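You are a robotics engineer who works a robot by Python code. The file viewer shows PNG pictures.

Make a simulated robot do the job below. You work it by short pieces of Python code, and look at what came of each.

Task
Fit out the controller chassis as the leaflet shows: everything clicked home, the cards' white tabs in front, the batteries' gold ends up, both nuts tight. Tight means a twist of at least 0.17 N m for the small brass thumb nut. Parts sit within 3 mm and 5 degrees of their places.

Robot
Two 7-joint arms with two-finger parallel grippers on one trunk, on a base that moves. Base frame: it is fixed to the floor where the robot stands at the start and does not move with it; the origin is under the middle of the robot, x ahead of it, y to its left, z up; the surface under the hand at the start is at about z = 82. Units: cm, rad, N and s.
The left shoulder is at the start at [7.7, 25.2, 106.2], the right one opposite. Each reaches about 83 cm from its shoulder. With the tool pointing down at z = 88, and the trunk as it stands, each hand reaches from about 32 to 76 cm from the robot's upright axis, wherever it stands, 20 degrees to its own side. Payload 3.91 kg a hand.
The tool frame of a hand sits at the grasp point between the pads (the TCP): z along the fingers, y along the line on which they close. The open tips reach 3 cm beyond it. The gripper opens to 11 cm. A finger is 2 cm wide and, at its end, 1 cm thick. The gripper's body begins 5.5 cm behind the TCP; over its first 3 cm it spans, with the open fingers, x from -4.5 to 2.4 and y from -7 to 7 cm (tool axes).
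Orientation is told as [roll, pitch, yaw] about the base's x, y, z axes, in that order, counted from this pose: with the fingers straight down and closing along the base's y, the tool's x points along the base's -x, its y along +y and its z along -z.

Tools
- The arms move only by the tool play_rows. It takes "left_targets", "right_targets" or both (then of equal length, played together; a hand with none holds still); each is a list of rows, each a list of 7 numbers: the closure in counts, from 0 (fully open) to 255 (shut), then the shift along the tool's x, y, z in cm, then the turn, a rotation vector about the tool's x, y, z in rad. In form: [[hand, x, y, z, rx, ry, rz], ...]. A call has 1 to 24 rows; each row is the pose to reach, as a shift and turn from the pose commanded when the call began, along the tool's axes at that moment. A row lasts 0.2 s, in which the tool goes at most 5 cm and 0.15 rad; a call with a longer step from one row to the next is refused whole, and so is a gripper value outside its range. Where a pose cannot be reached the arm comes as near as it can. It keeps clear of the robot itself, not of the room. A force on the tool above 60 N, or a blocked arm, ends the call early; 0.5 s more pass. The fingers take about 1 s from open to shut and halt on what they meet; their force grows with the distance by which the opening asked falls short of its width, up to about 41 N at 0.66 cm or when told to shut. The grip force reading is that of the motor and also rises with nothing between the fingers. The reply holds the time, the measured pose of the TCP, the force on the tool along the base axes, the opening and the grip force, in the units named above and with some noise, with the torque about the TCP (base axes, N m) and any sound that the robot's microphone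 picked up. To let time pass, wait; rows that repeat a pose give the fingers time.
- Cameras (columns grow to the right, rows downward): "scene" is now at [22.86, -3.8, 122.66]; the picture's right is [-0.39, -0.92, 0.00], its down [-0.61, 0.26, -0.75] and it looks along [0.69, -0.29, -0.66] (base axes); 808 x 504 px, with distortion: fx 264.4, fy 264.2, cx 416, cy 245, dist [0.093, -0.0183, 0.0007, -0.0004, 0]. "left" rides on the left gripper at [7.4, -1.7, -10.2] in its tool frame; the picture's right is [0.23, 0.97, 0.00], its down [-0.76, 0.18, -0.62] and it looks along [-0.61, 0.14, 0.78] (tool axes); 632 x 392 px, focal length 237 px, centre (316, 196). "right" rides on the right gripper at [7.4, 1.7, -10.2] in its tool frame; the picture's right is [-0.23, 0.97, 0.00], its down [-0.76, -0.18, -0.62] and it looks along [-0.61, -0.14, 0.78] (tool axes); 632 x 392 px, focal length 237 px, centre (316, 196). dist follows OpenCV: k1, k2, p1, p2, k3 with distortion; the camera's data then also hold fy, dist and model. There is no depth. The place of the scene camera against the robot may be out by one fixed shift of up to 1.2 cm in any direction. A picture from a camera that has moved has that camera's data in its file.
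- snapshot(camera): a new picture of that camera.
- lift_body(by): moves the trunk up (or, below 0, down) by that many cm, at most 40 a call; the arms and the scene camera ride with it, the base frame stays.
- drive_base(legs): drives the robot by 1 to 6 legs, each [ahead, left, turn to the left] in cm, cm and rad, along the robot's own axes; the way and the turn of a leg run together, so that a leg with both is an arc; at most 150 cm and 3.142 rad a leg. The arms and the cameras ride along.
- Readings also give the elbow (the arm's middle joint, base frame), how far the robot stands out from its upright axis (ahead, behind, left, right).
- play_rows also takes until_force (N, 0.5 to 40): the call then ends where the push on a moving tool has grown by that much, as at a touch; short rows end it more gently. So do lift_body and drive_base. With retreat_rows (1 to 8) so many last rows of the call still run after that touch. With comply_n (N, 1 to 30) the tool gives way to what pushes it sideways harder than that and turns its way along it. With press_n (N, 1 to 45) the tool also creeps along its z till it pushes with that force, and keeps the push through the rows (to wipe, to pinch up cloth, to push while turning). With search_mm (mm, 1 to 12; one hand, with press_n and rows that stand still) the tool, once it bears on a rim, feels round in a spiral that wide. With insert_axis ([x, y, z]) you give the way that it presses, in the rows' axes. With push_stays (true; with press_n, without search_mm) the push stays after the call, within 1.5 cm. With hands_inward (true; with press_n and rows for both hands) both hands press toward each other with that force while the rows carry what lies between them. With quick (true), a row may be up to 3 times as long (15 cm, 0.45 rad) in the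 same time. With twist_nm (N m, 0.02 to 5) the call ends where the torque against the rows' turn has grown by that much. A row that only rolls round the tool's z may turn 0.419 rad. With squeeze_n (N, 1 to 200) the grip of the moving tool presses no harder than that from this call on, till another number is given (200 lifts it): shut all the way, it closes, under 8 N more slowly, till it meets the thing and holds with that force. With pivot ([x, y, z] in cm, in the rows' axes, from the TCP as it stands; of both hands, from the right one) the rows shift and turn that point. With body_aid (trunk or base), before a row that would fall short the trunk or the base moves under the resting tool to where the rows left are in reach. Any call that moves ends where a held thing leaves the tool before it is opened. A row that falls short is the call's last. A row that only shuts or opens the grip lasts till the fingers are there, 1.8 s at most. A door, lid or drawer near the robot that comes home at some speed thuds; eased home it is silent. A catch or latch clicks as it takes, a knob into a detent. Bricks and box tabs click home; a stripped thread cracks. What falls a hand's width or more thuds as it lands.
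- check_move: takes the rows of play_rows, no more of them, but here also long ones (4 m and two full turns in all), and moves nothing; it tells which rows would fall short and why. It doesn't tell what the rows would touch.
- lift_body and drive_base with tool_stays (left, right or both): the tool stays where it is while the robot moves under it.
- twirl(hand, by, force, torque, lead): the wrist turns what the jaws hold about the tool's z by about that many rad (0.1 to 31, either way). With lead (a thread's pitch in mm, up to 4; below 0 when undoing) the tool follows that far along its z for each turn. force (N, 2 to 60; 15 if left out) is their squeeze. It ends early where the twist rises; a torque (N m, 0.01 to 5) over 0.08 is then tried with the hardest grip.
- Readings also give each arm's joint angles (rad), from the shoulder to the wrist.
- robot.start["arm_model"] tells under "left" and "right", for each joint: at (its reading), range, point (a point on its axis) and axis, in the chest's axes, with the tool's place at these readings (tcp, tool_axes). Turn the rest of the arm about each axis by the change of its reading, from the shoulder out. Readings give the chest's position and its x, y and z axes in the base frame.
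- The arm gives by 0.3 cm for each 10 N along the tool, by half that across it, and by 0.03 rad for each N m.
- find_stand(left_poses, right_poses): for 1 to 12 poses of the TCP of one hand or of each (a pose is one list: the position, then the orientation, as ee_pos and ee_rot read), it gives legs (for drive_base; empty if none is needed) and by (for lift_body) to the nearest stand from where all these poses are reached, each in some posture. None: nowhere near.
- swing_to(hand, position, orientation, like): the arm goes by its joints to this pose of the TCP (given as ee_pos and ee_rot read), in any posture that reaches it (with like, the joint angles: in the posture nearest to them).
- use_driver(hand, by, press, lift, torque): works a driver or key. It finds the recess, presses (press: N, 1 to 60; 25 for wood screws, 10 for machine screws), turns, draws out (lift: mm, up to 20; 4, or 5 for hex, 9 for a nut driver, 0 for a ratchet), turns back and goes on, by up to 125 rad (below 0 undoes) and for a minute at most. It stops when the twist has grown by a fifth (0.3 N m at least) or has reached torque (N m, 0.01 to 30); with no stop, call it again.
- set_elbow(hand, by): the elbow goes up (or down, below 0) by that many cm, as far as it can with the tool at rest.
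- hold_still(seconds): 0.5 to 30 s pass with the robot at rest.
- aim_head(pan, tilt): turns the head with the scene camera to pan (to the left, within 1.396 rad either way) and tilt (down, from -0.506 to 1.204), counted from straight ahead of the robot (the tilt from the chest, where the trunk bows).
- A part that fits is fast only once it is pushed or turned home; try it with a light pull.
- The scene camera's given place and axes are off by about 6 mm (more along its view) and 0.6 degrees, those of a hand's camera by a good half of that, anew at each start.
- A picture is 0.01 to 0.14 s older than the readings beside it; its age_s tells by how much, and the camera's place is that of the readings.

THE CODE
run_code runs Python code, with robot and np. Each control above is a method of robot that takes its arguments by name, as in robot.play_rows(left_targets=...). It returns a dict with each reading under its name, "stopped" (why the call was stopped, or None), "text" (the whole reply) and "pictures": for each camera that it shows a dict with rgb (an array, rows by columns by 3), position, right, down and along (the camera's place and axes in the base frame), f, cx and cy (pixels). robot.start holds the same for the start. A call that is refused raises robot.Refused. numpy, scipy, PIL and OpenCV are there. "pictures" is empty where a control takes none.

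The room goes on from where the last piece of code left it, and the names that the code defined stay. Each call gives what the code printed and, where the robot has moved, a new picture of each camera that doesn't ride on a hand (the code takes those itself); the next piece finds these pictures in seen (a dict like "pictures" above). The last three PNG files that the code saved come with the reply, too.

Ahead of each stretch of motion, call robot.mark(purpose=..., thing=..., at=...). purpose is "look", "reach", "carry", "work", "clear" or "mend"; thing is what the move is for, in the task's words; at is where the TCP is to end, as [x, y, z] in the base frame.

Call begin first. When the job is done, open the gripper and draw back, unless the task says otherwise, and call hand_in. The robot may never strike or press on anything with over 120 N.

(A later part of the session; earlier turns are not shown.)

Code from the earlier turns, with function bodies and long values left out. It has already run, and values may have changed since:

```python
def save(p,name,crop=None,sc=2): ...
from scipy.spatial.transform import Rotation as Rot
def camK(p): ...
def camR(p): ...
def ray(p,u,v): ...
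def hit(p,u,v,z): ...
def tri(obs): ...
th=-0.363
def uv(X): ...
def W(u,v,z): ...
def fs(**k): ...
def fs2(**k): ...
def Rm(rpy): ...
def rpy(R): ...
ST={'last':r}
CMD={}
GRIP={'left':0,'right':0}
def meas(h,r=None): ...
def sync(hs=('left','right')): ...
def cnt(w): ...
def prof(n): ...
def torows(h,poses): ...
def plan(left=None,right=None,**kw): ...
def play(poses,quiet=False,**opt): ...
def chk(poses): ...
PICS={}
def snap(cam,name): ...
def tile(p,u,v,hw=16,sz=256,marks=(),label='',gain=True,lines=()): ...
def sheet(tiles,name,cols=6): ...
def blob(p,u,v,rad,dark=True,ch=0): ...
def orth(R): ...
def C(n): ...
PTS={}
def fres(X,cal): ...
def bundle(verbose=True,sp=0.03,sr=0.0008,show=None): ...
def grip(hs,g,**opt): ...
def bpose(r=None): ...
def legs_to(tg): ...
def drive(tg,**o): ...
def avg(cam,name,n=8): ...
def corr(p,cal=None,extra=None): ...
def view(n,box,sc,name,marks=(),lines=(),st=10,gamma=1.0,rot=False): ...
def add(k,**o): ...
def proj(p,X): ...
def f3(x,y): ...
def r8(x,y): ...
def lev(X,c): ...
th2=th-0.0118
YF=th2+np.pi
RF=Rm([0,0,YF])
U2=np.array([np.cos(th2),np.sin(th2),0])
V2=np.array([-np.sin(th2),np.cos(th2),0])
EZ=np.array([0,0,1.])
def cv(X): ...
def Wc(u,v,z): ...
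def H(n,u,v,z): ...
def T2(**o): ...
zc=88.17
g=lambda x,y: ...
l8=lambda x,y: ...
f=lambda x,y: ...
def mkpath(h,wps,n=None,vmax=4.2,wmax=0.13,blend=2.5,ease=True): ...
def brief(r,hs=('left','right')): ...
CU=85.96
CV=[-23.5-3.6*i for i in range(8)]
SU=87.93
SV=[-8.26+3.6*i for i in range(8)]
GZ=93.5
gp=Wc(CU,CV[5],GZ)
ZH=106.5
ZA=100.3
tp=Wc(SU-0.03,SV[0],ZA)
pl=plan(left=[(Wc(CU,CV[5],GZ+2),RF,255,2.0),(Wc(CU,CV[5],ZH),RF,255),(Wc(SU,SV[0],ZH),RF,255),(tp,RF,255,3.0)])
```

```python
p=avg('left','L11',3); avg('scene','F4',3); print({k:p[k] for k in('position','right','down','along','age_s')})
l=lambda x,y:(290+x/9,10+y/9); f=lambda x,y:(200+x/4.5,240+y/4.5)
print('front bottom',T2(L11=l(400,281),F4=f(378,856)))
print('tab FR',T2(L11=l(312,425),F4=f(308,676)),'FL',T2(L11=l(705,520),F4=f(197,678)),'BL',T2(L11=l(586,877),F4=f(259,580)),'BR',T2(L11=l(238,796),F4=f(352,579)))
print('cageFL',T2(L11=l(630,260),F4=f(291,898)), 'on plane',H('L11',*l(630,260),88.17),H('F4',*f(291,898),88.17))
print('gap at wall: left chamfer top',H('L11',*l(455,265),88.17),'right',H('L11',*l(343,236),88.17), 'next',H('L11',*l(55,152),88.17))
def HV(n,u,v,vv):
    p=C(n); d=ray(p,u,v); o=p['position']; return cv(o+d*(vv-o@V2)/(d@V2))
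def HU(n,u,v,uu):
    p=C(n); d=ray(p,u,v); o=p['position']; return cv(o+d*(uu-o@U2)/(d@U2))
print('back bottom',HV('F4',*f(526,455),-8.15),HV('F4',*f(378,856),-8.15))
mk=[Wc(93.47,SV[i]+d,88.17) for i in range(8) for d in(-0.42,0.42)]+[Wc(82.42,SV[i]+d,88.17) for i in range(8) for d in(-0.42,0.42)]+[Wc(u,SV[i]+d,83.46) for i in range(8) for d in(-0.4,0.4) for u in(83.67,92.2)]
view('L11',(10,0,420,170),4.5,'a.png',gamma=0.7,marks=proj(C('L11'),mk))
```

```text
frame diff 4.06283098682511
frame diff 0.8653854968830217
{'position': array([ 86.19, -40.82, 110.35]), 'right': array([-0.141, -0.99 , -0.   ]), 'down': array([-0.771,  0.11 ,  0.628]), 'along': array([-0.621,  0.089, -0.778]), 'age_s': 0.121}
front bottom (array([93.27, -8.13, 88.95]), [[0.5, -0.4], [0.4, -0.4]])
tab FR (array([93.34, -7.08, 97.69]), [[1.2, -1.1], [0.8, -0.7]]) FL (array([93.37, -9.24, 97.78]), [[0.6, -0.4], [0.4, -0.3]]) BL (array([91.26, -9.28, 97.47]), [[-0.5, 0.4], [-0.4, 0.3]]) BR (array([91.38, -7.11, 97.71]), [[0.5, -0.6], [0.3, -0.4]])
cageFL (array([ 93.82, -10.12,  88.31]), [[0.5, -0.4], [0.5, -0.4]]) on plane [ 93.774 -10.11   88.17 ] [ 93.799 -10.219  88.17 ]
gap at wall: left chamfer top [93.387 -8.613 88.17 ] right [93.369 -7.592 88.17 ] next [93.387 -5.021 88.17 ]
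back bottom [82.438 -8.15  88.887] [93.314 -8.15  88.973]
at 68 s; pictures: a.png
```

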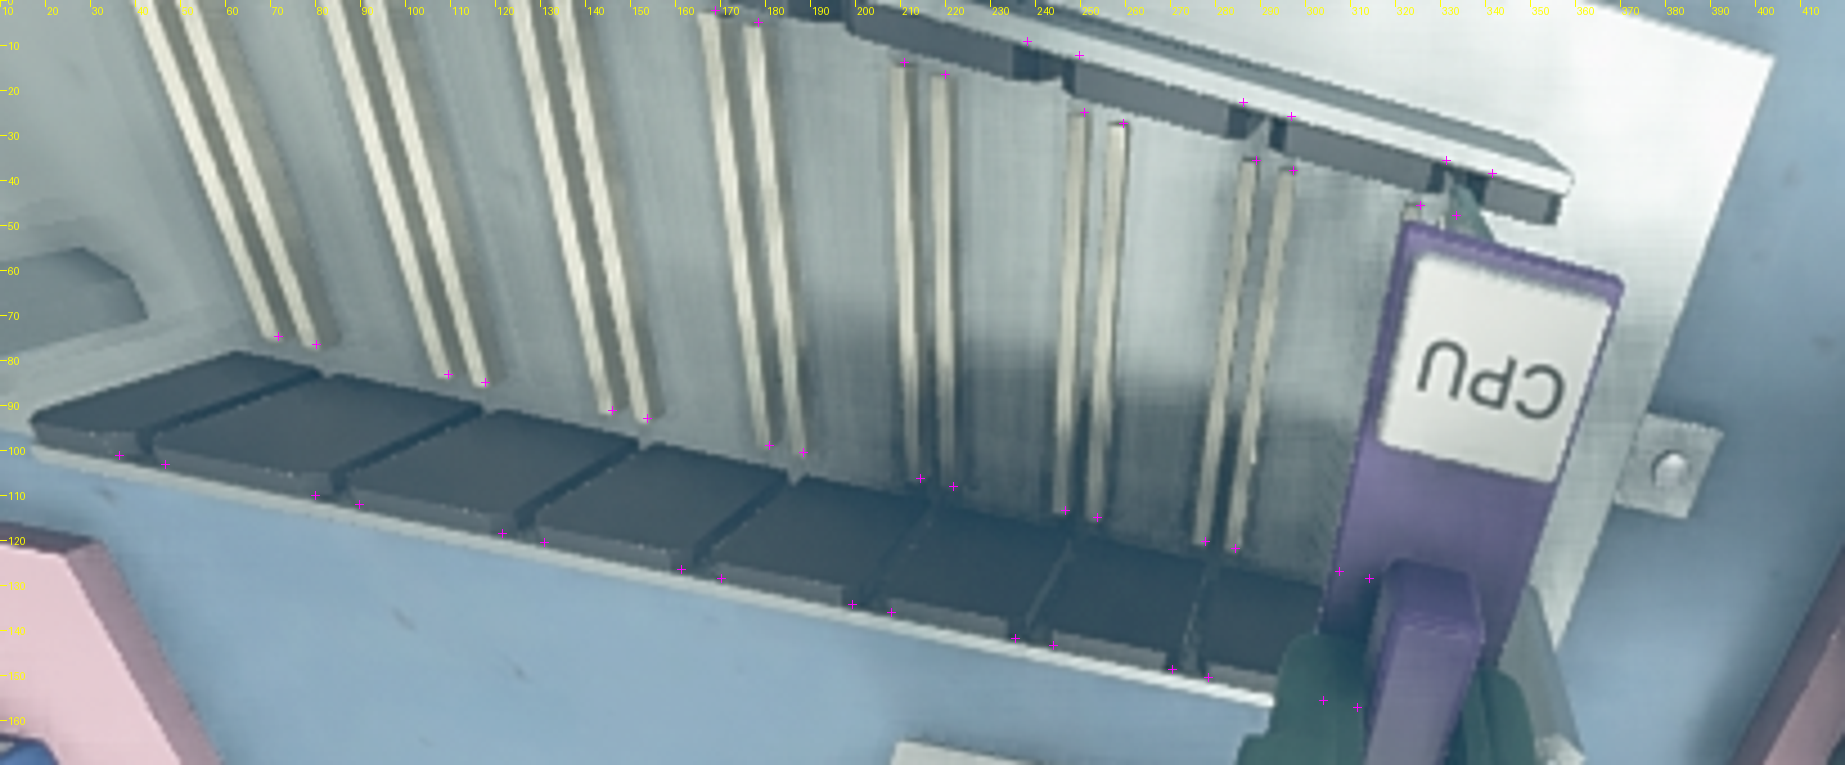

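```python
def line(h,tg,step=1.0,R_=None,g=None,first=None):
    p0,Rr=CMD[h]; R_=Rr if R_ is None else R_; g=GRIP[h] if g is None else g; out=[]
    if first is not None: out.append((np.array(first),R_,g)); p0=np.array(first)
    n=max(1,int(np.ceil(np.linalg.norm(tg-p0)/step)))
    return {h:out+[(p0+(tg-p0)*(i+1)/n,R_,g) for i in range(n)]}
c0=CMD['left'][0]+U2*0.06
robot.mark(purpose='work',thing='purple card into slot 1',at=list(Wc(SU,SV[0],94)))
r=play(line('left',np.r_[c0[:2],93.9],0.5,first=c0-EZ*0.3),until_force=8)
snap('left','L12'); snap('scene','F5')
view('L12',(230,0,450,140),5,'a.png',gamma=0.7); view('F5',(200,280,420,480),4.5,'b.png',gamma=0.8)
```

```text
left uvz [87.84 -8.3  96.92] rp [ 0.001 -0.003] dyaw 0.002 F [ 0.1  0.9 -7.3] M [-0.03  0.04  0.  ] w 1.11 gf 41.0 elb [ 97. -38. 114.]
  t 70.8 stopped: stopped in row 9 (left hand): the force on the tool changed by as much as was asked; the commanded pose now lies on the row's line, as far along as the tool got ["stopped in row 9 (left hand): the force on the tool changed by as much as was asked; the commanded pose now lies on the row's line, as far along as the tool got"]
at 71 s; pictures: scene, a.png, b.png
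```

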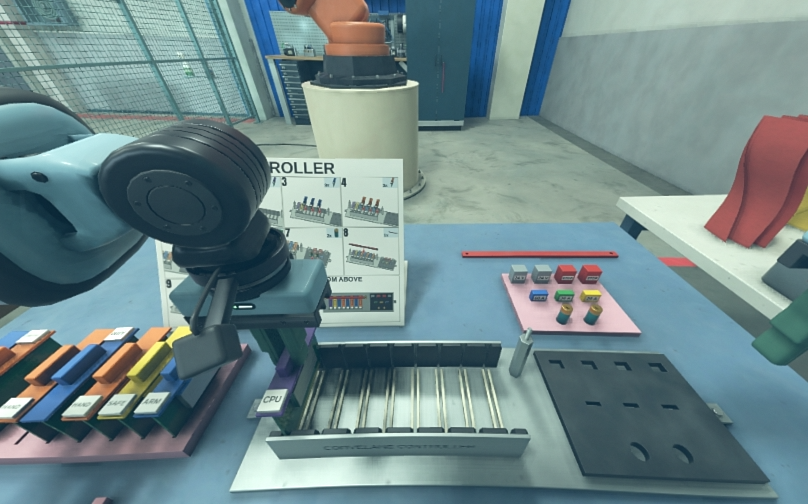

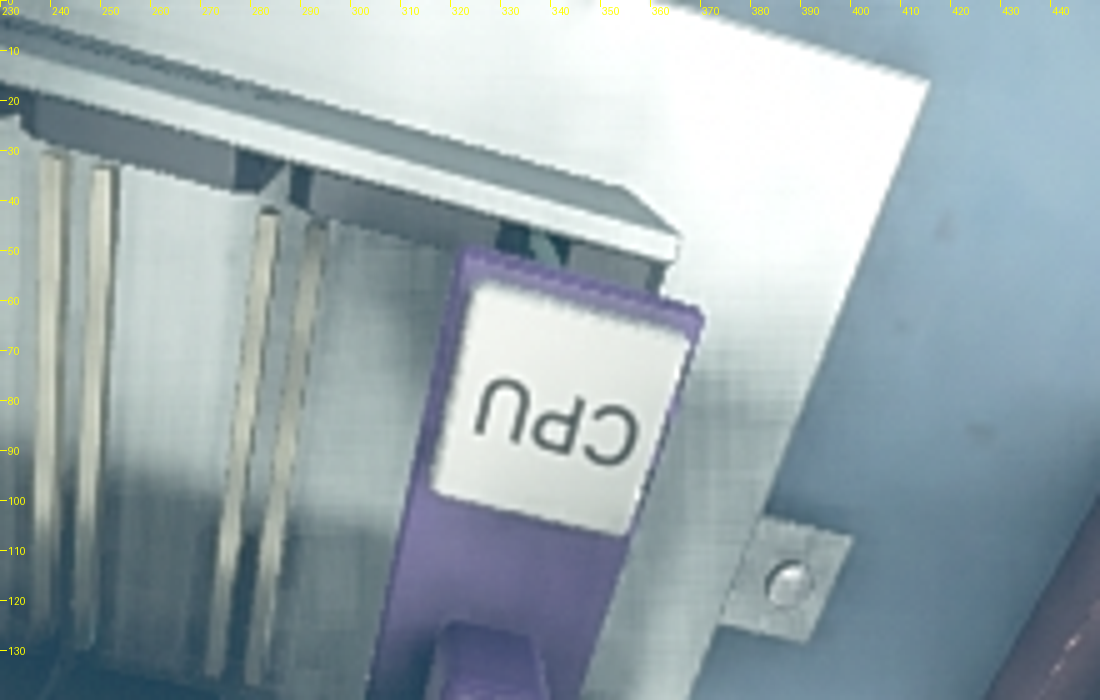

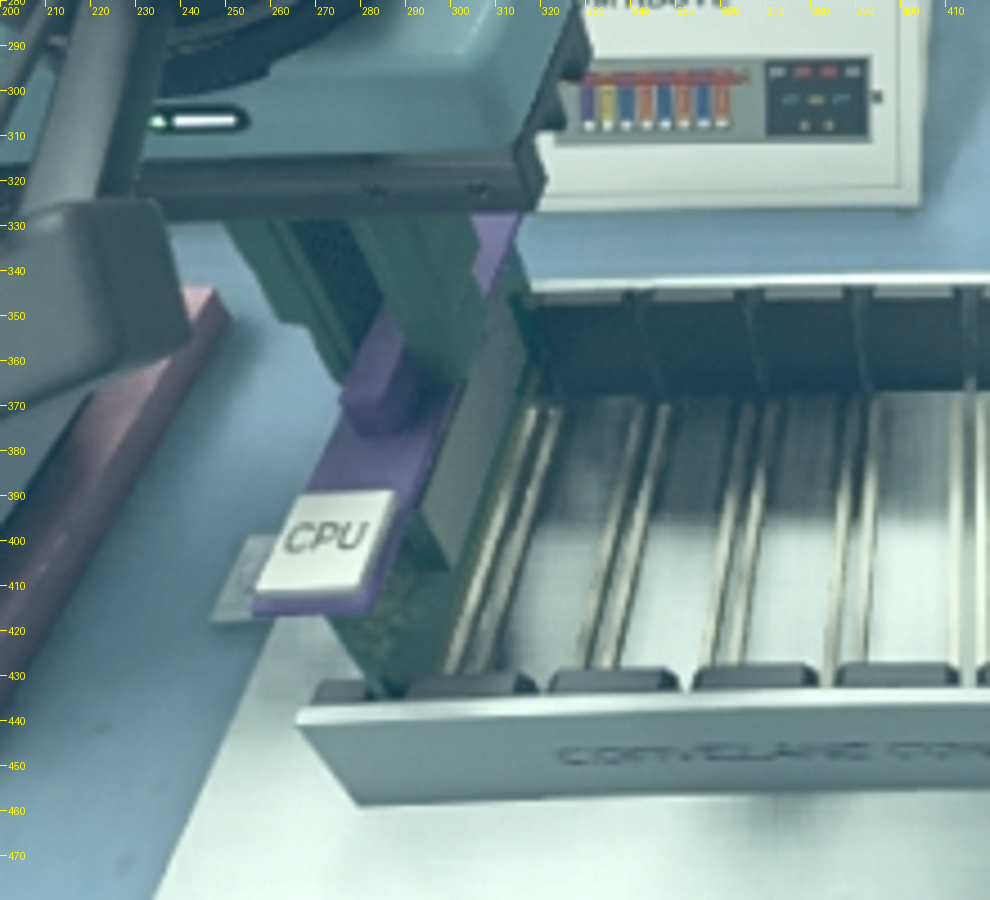

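```python
c0=CMD['left'][0]
r=play(line('left',np.r_[c0[:2],94.6],0.5),until_force=32)
snap('left','L13'); snap('scene','F6')
view('L13',(230,0,450,140),5,'a.png',gamma=0.7)
```

```text
left uvz [87.93 -8.27 95.29] rp [ 0.001 -0.005] dyaw 0.002 F [1.4 0.2 4.6] M [-0.05 -0.09 -0.02] w 1.11 gf 41.2 elb [ 97. -38. 113.]
  t 72.2 stopped: None []
at 72 s; pictures: scene, a.png
```

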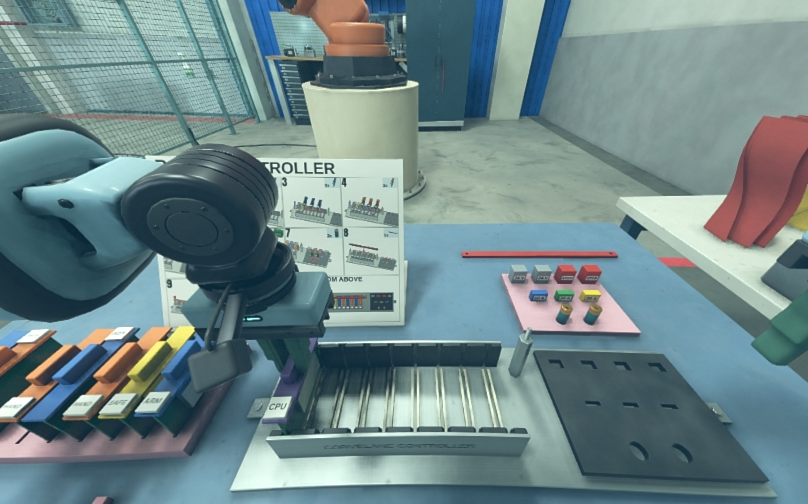

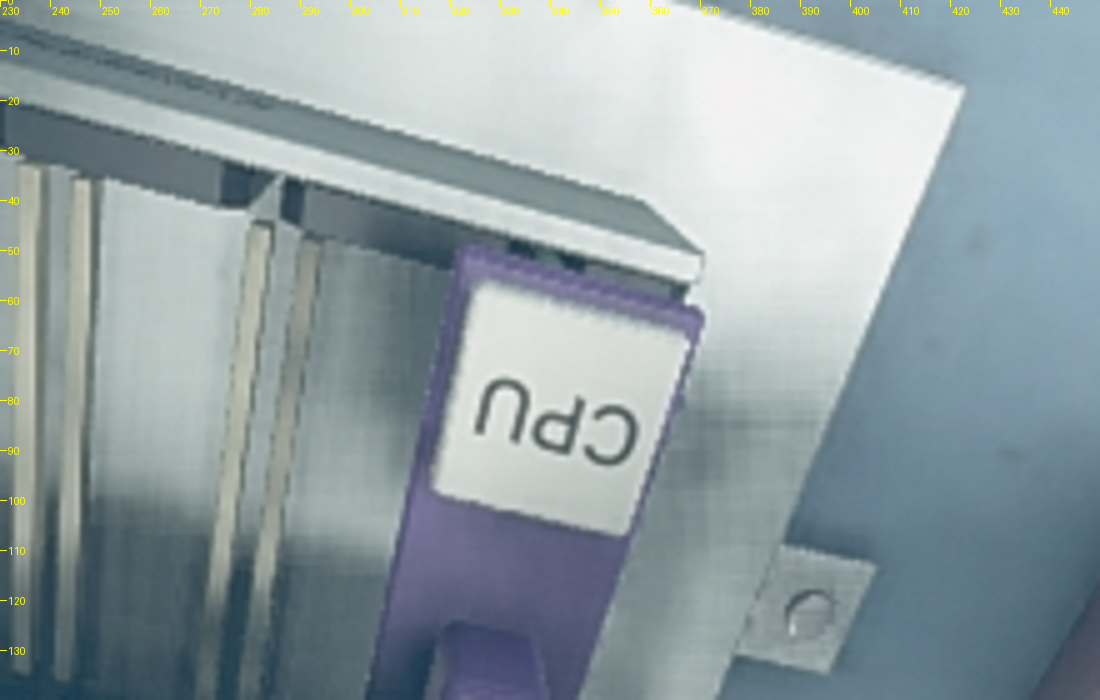

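```python
c0=CMD['left'][0]
r=play(line('left',c0-EZ*2.2,0.25),until_force=28)
print(r['text'])
snap('left','L14'); snap('scene','F7')
view('L14',(230,0,450,140),5,'a.png',gamma=0.7)
```

```text
left uvz [87.87 -8.31 94.22] rp [ 0.001 -0.003] dyaw 0.002 F [ 1.4 -0.1  1. ] M [-0.01 -0.03  0.06] w 1.11 gf 41.3 elb [ 97. -38. 112.]
  t 74.8 stopped: stopped in row 9 (left hand): the force on the tool changed by as much as was asked; the commanded pose now lies on the row's line, as far along as the tool got ['heard: snap', "stopped in row 9 (left hand): the force on the tool changed by as much as was asked; the commanded pose now lies on the row's line, as far along as the tool got"]
time_s: 74.8
left_ee_pos: [78.73, -39.9, 94.22]
left_ee_rot: [0.001, -0.003, 2.769]
left_contact_force: [1.3, -0.6, 1.0]
left_moment: [-0.02, -0.02, 0.06]
left_gripper_width: 1.11
left_grip_force: 41.3
left_joint angles: [2.349, 0.696, -1.6, 2.08, 1.765, -1.587, 1.382]
left_elbow: [76.2, -70.58, 112.4]
right_ee_pos: [99.43, 2.89, 104.09]
right_ee_rot: [-0.002, -0.001, 2.737]
right_contact_force: [0.0, -0.2, -0.1]
right_moment: [-0.01, -0.02, 0.02]
right_gripper_width: 3.98
right_grip_force: 0.1
right_joint angles: [-0.152, 1.97, 1.133, 2.121, 2.025, -1.719, 0.944]
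right_elbow: [126.77, 16.0, 117.01]
left joints allow a turn about the tool's z of: [4.363, -1.571]
trunk travel left (down, up): [-32.7, 18.7]
robot x, y, heading: [124.14, -41.84, 2.772]
stands out: [47.7, 31.1, 50.6, 62.2]
chest position: [118.83, -39.55, 107.41]
chest axes: [[-0.789, 0.3076, -0.5319], [-0.3632, -0.9317, 0.0], [-0.4956, 0.1932, 0.8468]]
head pan, tilt: [0.002, 0.621]
heard: snap
stopped in row 9 (left hand): the force on the tool changed by as much as was asked; the commanded pose now lies on the row's line, as far along as the tool got
at 75 s; pictures: scene, a.png
```

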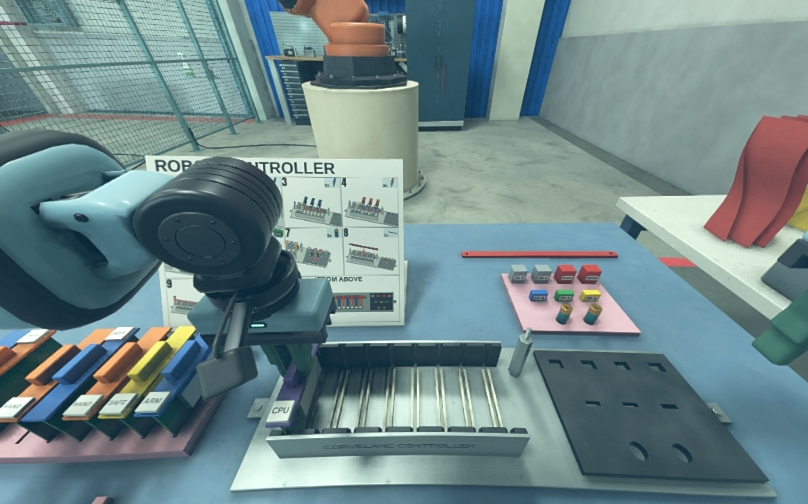

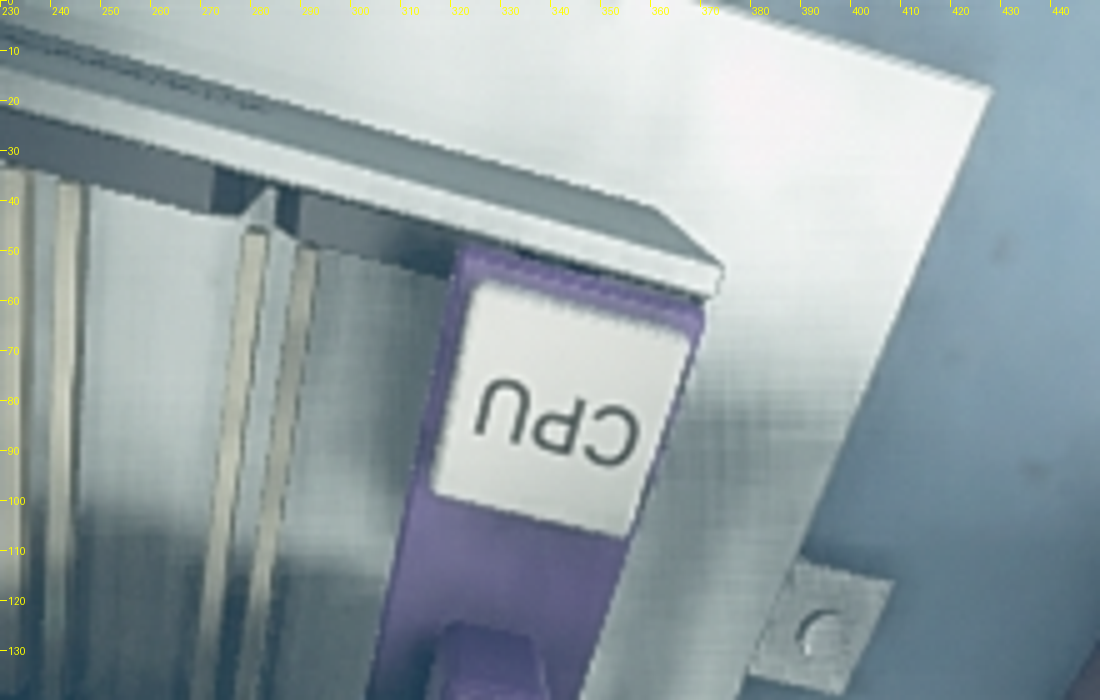

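```python
c0=CMD['left'][0]; Rr=CMD['left'][1]
r=play({'left':[(c0+EZ*0.25,Rr,255),(c0+EZ*0.45,Rr,255)]})
```

```text
left uvz [87.89 -8.33 94.22] rp [-0.002 -0.005] dyaw 0.003 F [-1.8  3.3 -8.8] M [0.15 0.07 0.  ] w 1.11 gf 41.2 elb [ 97. -38. 112.]
  t 75.2 stopped: None []
at 75 s; pictures: scene
```

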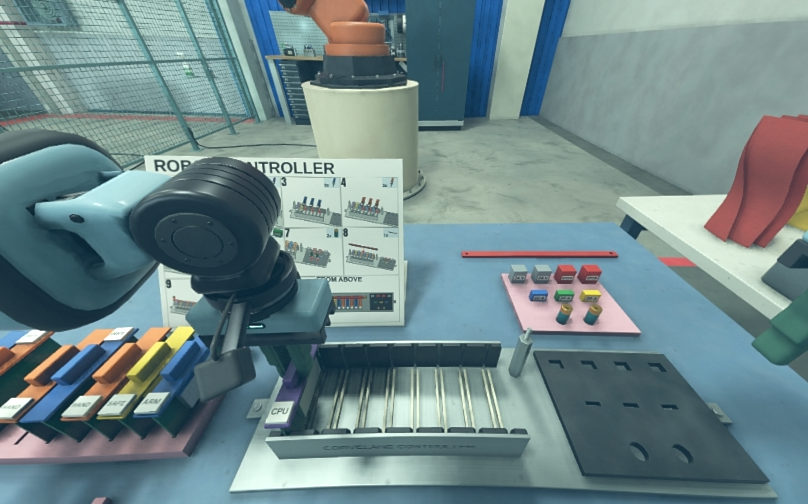

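```python
INH={}
def cvm(h): return cv(ST['last'][h+'_ee_pos'])
def release(h,w,thing):
    robot.mark(purpose='clear',thing=thing,at=list(meas(h)[0]))
    r=grip([h],cnt(w),quiet=True); sync([h]); return r
def pick_card(i,name,Rg=None,via=None):
    Rg=RF if Rg is None else Rg
    c=cv(CMD['left'][0]); gp=Wc(CU+0.04,CV[i],GZ); g=cnt(2.6)
    robot.mark(purpose='reach',thing=name,at=list(gp))
    wp=[(Wc(c[0],c[1],98.6),CMD['left'][1],g,2.5)]+(via or [])+[(Wc(CU,CV[i],98.2),Rg,g),(gp,Rg,g,1.8)]
    pl=plan(left=wp,blend=1.8); rr=robot.check_move(left_targets=torows('left',pl['left'][:24]))
    if 'every row' not in rr['text']: print(rr['text']); return None
    r=play(pl); 
    if r['stopped']: return None
    r=grip(['left'],255); INH['du']=CU-cvm('left')[0]; INH['z']=cvm('left')[2]; print('in hand du',INH['du']); return r
def carry_card(j,name,Rp=None,sgn=1):
    Rp=RF if Rp is None else Rp; c=cv(CMD['left'][0]); Rg=CMD['left'][1]
    robot.mark(purpose='carry',thing=name,at=list(Wc(SU,SV[j],94.2)))
    tu=SU-sgn*INH['du']+0.08
    pl=plan(left=[(Wc(c[0],c[1],GZ+2),Rg,255,2.0),(Wc(c[0],c[1],ZH),Rg,255),(Wc(tu,SV[j],ZH),Rp,255),(Wc(tu,SV[j],ZA),Rp,255,3.0)])
    rr=robot.check_move(left_targets=torows('left',pl['left'][:24]))
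    if 'every row' not in rr['text']: print(rr['text']); return None
    r=play(pl); INH['tu']=SU-sgn*INH['du']; print('want',INH['tu'],SV[j]-0.03); return r
def hover_view(n,j):
    snap('left',n); snap('left',n); snap('scene',n+'s')
    q=proj(C(n+'s'),[Wc(93.47,SV[j],88.17),Wc(82.42,SV[j],88.17)])
    sheet([tile(PICS[n],335,45,hw=35,sz=630,gain=True),tile(PICS[n+'s'],*q[0],hw=25,sz=630,marks=q),tile(PICS[n+'s'],*q[1],hw=25,sz=630,marks=q)],'a.png',3)
release('left',2.6,'purple card')
if pick_card(1,'yellow card') and carry_card(1,'yellow card'): hover_view('H2',1)
```

```text
left uvz [ 85.95 -27.03  93.8 ] rp [0.003 0.003] dyaw 0.003 F [-0.  -0.2  0.1] M [ 0.   -0.01  0.  ] w 2.61 gf 0.1 elb [108. -48. 109.]
  t 79.1 stopped: None []
left uvz [ 85.93 -27.05  93.83] rp [0.003 0.009] dyaw 0.000 F [ 0.2 -0.3  0.2] M [-0.02 -0.02  0.03] w 1.12 gf 41.2 elb [108. -48. 109.]
  t 79.7 stopped: None []
in hand du 0.03203112396009544
left uvz [ 88.02  -4.64 100.78] rp [0.003 0.009] dyaw 0.000 F [-0.3 -0.4 -0.6] M [-0.01  0.02  0.05] w 1.11 gf 40.5 elb [ 96. -34. 116.]
  t 82.7 stopped: None []
want 87.89796887603991 -4.69
at 83 s; pictures: scene, a.png
```

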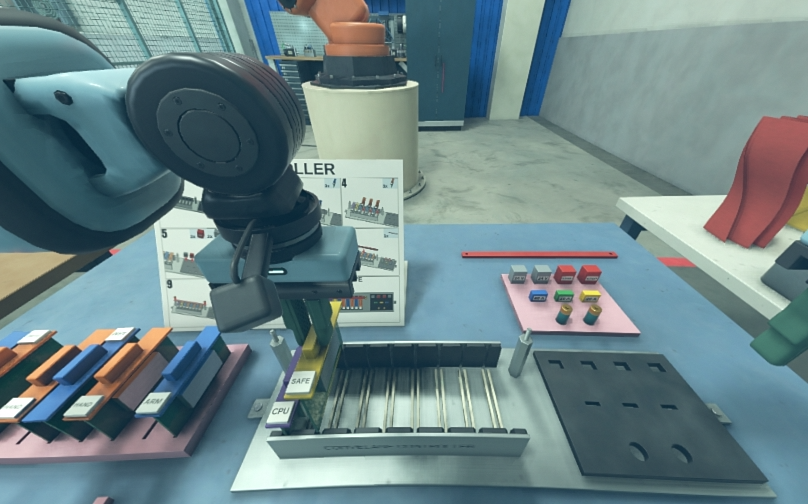

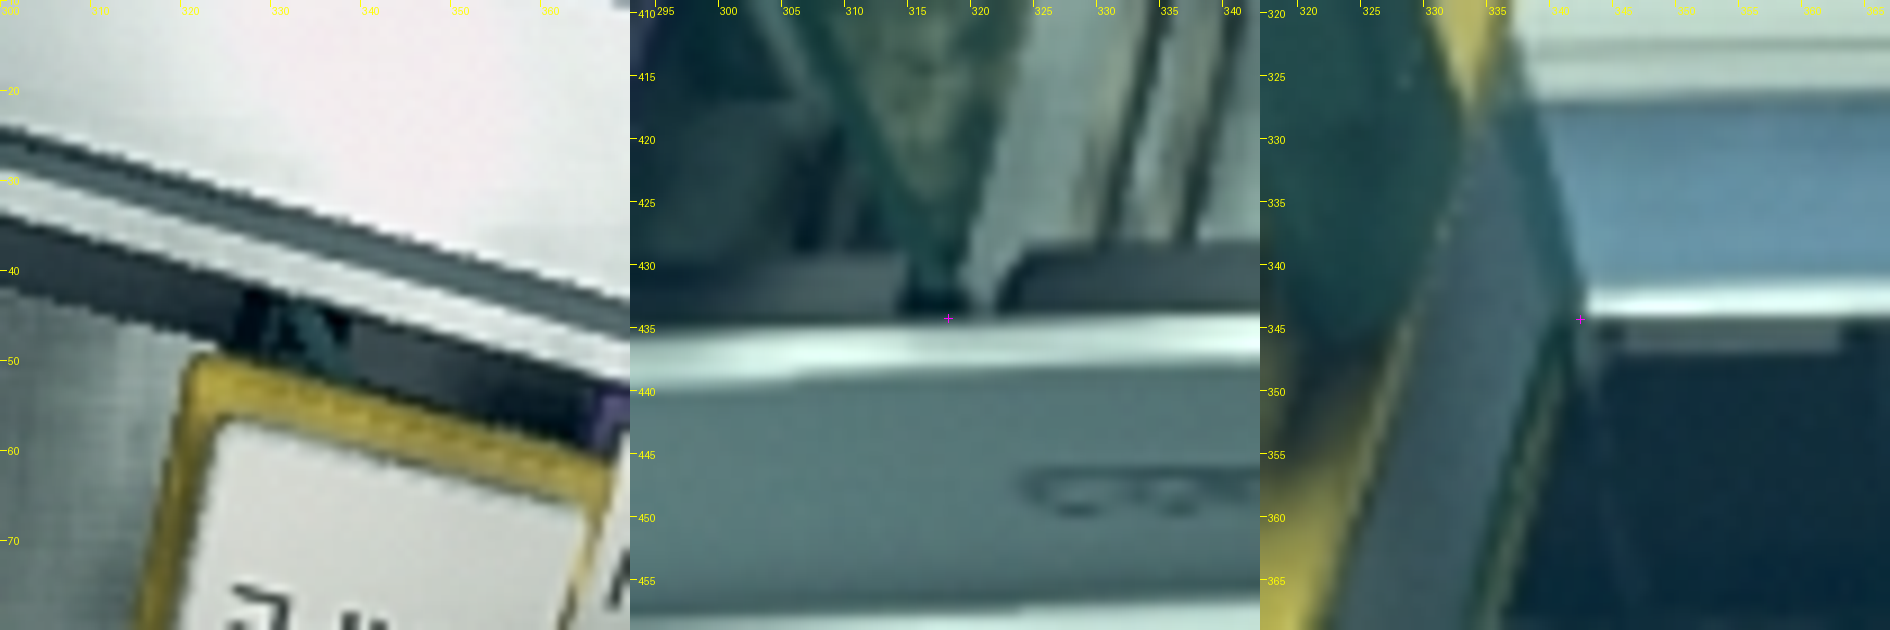

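```python
def onback(h,p_line,R_line,d=EZ):
    m=meas(h)[0]; CMD[h]=(p_line+d*((m-p_line)@d),R_line)
def insert_card(j,name,du=0,dv=0):
    h='left'; sync([h]); c=cvm(h); Rr=CMD[h][1]; zs=INH['z']+0.78
    tu=INH['tu']+du; tv=SV[j]-0.03+dv
    robot.mark(purpose='work',thing=name+' into slot %d'%(j+1),at=list(Wc(tu,tv,zs)))
    zl=list(np.linspace(c[2]-0.3,zs+1.0,11))+list(zs+1.0-0.27*np.arange(1,11))
    r=play({h:[(Wc(tu,tv,z),Rr,255) for z in zl]},until_force=32,quiet=True)
    if r['stopped']: onback(h,Wc(tu,tv,zs),Rr)
    brief(dict(r,stopped=bool(r['stopped']),text='\n'.join(l for l in r['text'].split('\n') if not l.startswith('stopped'))),[h]); print('  seat z expected',zs)
    if 'snap' in r['text'] and abs(cvm(h)[2]-zs)<0.2:
        c0=CMD[h][0]; z0=cvm(h)[2]
        r=play({h:[(c0+EZ*0.25,Rr,255),(c0+EZ*0.45,Rr,255)]}); ok=cvm(h)[2]-z0<0.1; print('holds',ok); return ok
    return False
insert_card(1,'yellow card')
```

```text
left uvz [88.01 -4.47 94.72] rp [0.003 0.009] dyaw 0.000 F [3.9 0.  2. ] M [0.   0.08 0.  ] w 1.11 gf 41.1 elb [ 95. -35. 113.]
  t 87.4 stopped: True ['heard: snap']
  seat z expected 94.61
left uvz [87.99 -4.49 94.73] rp [0.001 0.011] dyaw 0.000 F [ 1.4  0.8 -9.3] M [0.1  0.02 0.02] w 1.11 gf 40.4 elb [ 95. -35. 113.]
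  t 88.0 stopped: None []
holds True
at 88 s; pictures: scene
```

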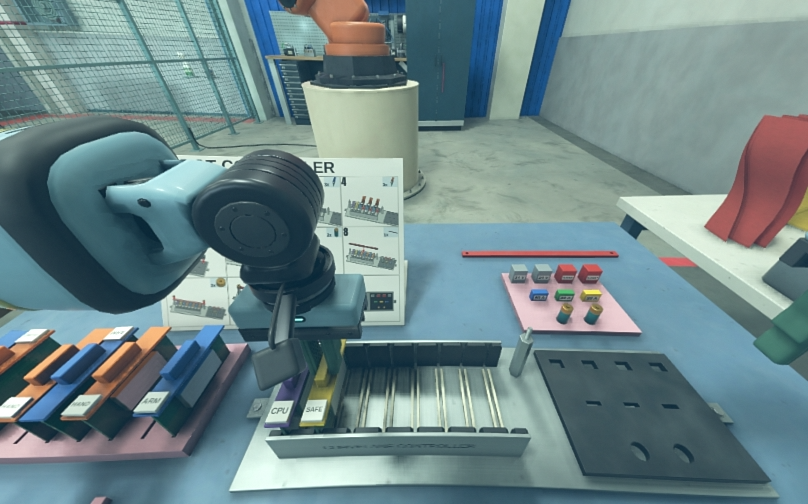

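```python
def release(h,w,thing):
    robot.mark(purpose='clear',thing=thing,at=list(meas(h)[0]))
    return grip([h],cnt(w),quiet=True)
def carry_card(j,name,Rp=None,sgn=1):
    Rp=RF if Rp is None else Rp; c=cv(CMD['left'][0]); Rg=CMD['left'][1]
    robot.mark(purpose='carry',thing=name,at=list(Wc(SU,SV[j],94.2)))
    tu=SU-sgn*INH['du']
    pl=plan(left=[(Wc(c[0],c[1],GZ+2),Rg,255,2.0),(Wc(c[0],c[1],ZH),Rg,255),(Wc(tu,SV[j],ZH),Rp,255),(Wc(tu,SV[j],ZA),Rp,255,3.0)])
    rr=robot.check_move(left_targets=torows('left',pl['left'][:24]))
    if 'every row' not in rr['text']: print(rr['text']); return None
    r=play(pl); INH['tu']=tu; print('want',INH['tu'],SV[j]-0.03); return r
release('left',2.6,'yellow card')
if pick_card(0,'blue card') and carry_card(2,'blue card'): hover_view('H3',2)
```

```text
left uvz [ 85.95 -23.51  93.32] rp [-0.004 -0.002] dyaw -0.002 F [ 0.1 -0.9  0.7] M [-0.03 -0.03  0.01] w 2.59 gf 0.2 elb [106. -47. 110.]
  t 91.4 stopped: None []
left uvz [ 85.86 -23.35  93.48] rp [-0.001 -0.003] dyaw -0.001 F [-0.6  0.3  2.2] M [-0.09 -0.01 -0.01] w 1.11 gf 41.3 elb [106. -47. 109.]
  t 91.9 stopped: None []
in hand du 0.10190169561241191
left uvz [ 87.87  -0.9  100.23] rp [-0.003 -0.003] dyaw 0.002 F [-0.4 -0.5 -1.2] M [ 0.01 -0.01  0.  ] w 1.11 gf 41.1 elb [ 94. -31. 117.]
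  t 94.9 stopped: None []
want 87.8280983043876 -1.0899999999999996
at 95 s; pictures: scene, a.png
```

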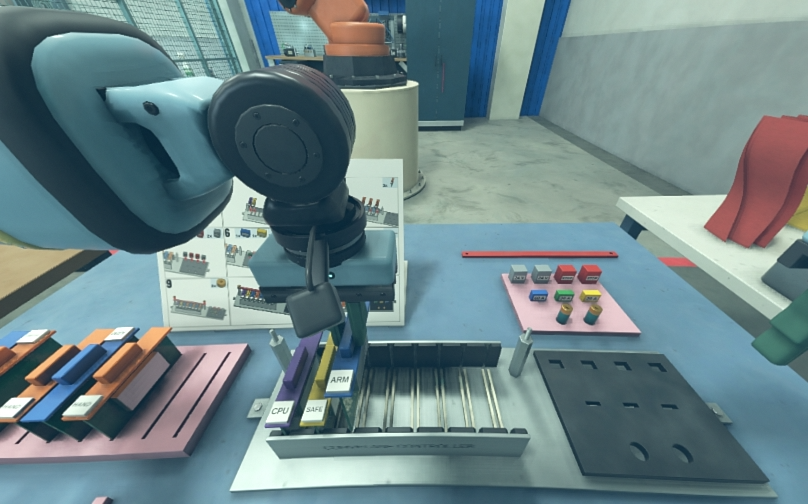

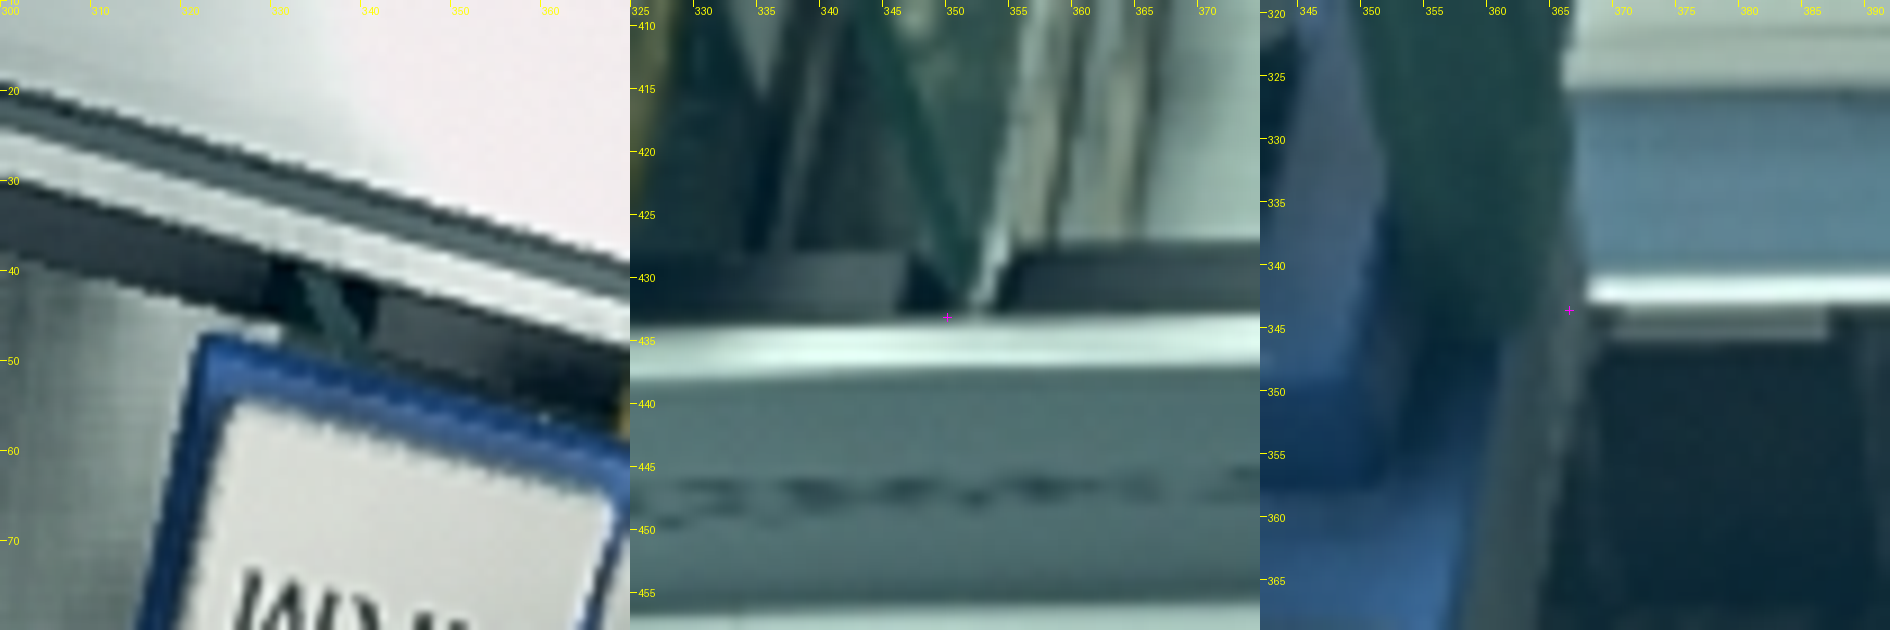

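```python
if insert_card(2,'blue card',dv=0.08):
    release('left',2.6,'blue card')
    if pick_card(7,'blue card') and carry_card(4,'blue card'): hover_view('H5',4)
```

```text
left uvz [87.85 -1.04 94.14] rp [-0.009 -0.006] dyaw 0.001 F [ 3.1 -0.5  1.3] M [ 0.03  0.02 -0.01] w 1.11 gf 41.1 elb [ 93. -32. 114.]
  t 99.7 stopped: True ['heard: snap']
  seat z expected 94.26
left uvz [87.86 -1.04 94.14] rp [-0.007 -0.006] dyaw 0.001 F [  0.2   3.5 -11.2] M [0.24 0.07 0.01] w 1.11 gf 40.5 elb [ 93. -32. 114.]
  t 100.2 stopped: None []
holds True
left uvz [ 85.61 -48.86  93.71] rp [0.    0.003] dyaw -0.002 F [ 0.1 -0.4  0.5] M [0.03 0.01 0.  ] w 2.61 gf 0.0 elb [116. -51. 108.]
  t 105.1 stopped: None []
left uvz [ 85.61 -48.82  93.7 ] rp [-0.001  0.003] dyaw -0.002 F [0.8 1.  1.1] M [ 0.11 -0.    0.05] w 1.1 gf 40.4 elb [116. -51. 108.]
  t 105.6 stopped: None []
in hand du 0.3456485058676293
left uvz [ 87.52   6.01 100.43] rp [0.    0.003] dyaw 0.000 F [ 0.2  0.4 -0.1] M [ 0.01  0.   -0.02] w 1.09 gf 40.3 elb [ 93. -24. 120.]
  t 110.2 stopped: None []
want 87.58435149413238 6.11
at 110 s; pictures: scene, a.png
```

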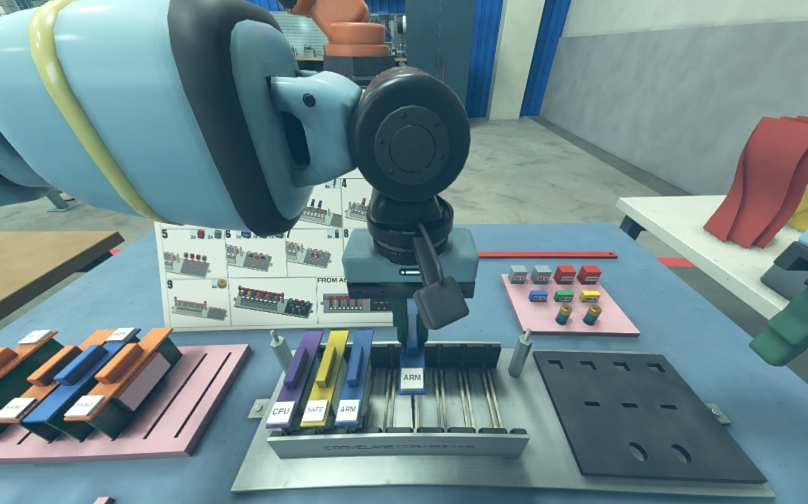

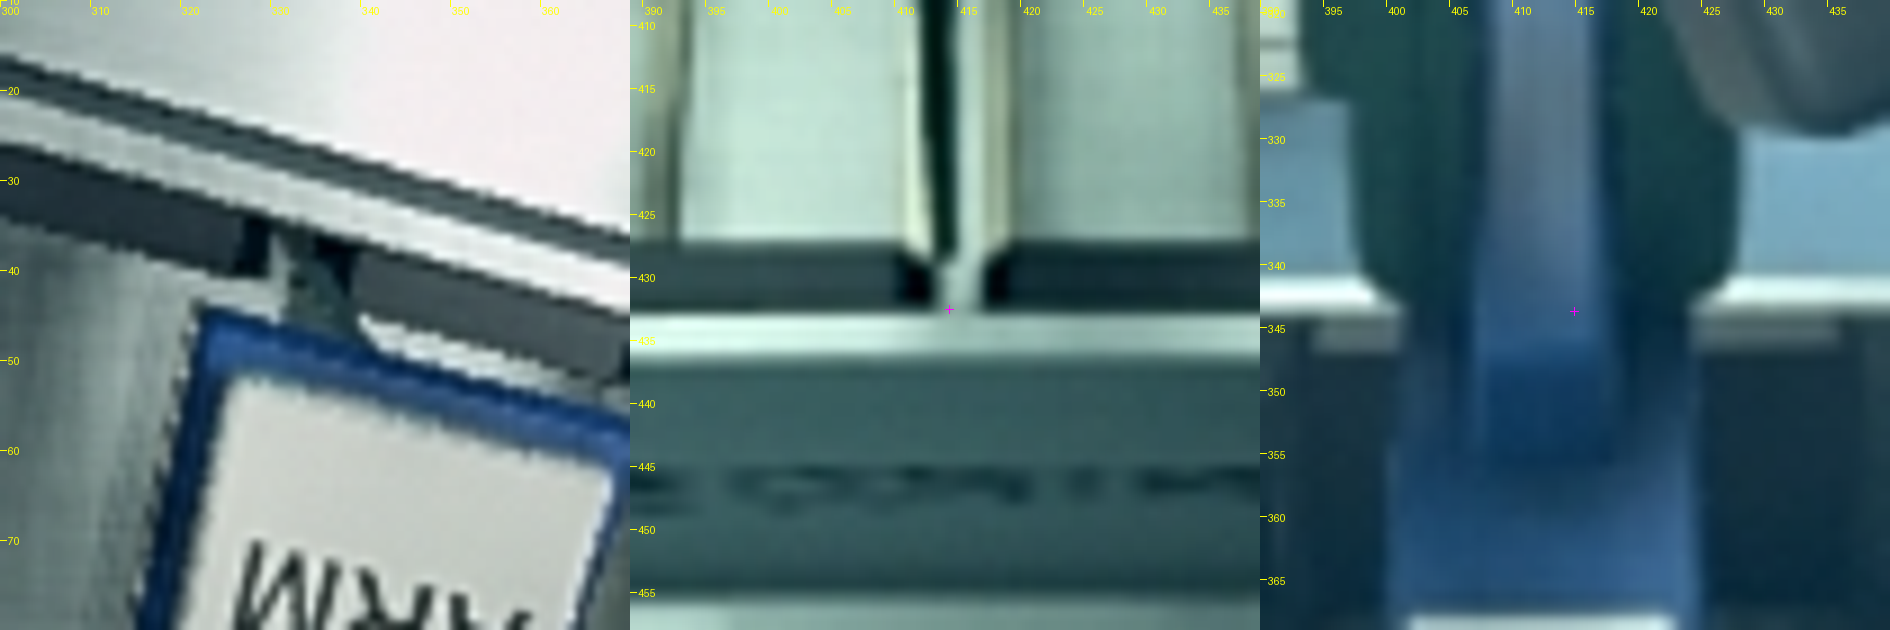

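```python
def RZ(a): return Rot.from_euler('z',a).as_matrix()
RH=RF@RZ(np.pi/2); RBk=RF@RZ(np.pi)
def carry_turn(j,name,Rp,sgn=-1):
    c=cv(CMD['left'][0]); Rg=CMD['left'][1]; tu=SU-sgn*INH['du']
    robot.mark(purpose='carry',thing=name+', turned tab to the front',at=list(Wc(SU,SV[j],94.2)))
    a=Wc(c[0],c[1],ZH); b=Wc(tu,SV[j],ZH)
    pl=plan(left=[(Wc(c[0],c[1],GZ+2),Rg,255,2.0),(a,Rg,255),((a+b)/2,RH,255),(b,Rp,255),(Wc(tu,SV[j],ZA),Rp,255,3.0)],wmax=0.146)
    rr=chk(pl)
    if 'every row' not in rr['text']: return None
    r=play(pl); INH['tu']=tu; print('want',INH['tu'],SV[j]-0.03); return r
if insert_card(4,'blue card'):
    release('left',2.6,'blue card')
    if pick_card(3,'blue card'):
        snap('left','G7')
        if carry_turn(6,'blue card',RBk): hover_view('H7',6); save(PICS['H7'],'b.png',sc=1.5)
```

```text
left uvz [87.77  6.19 94.53] rp [0.    0.001] dyaw 0.000 F [2.4 0.7 1.3] M [0.04 0.05 0.03] w 1.09 gf 40.8 elb [ 92. -24. 117.]
  t 115.0 stopped: True ['heard: snap']
  seat z expected 94.48
left uvz [87.76  6.17 94.53] rp [-0.006  0.001] dyaw 0.002 F [ 0.9  2.3 -9. ] M [0.19 0.09 0.01] w 1.09 gf 41.0 elb [ 92. -24. 117.]
  t 115.6 stopped: None []
holds True
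left uvz [ 85.66 -34.35  93.39] rp [0.003 0.002] dyaw 0.000 F [-0.2  0.2  0.2] M [-0.   -0.02 -0.01] w 2.6 gf 0.0 elb [112. -50. 110.]
  t 120.2 stopped: None []
left uvz [ 85.79 -34.26  93.55] rp [-0.001  0.001] dyaw -0.001 F [0.1 1.9 1.7] M [ 0.14 -0.04  0.02] w 1.07 gf 41.0 elb [112. -50. 110.]
  t 120.8 stopped: None []
in hand du 0.17160454130538483
29 rows; every row is in reach
left uvz [ 88.19  13.36 100.03] rp [-0.004  0.   ] dyaw 3.138 F [-0.4  0.2 -1. ] M [-0.    0.01  0.02] w 1.07 gf 40.7 elb [ 91. -17. 116.]
  t 127.3 stopped: None []
want 88.10160454130539 13.310000000000002
at 127 s; pictures: scene, a.png, b.png
```

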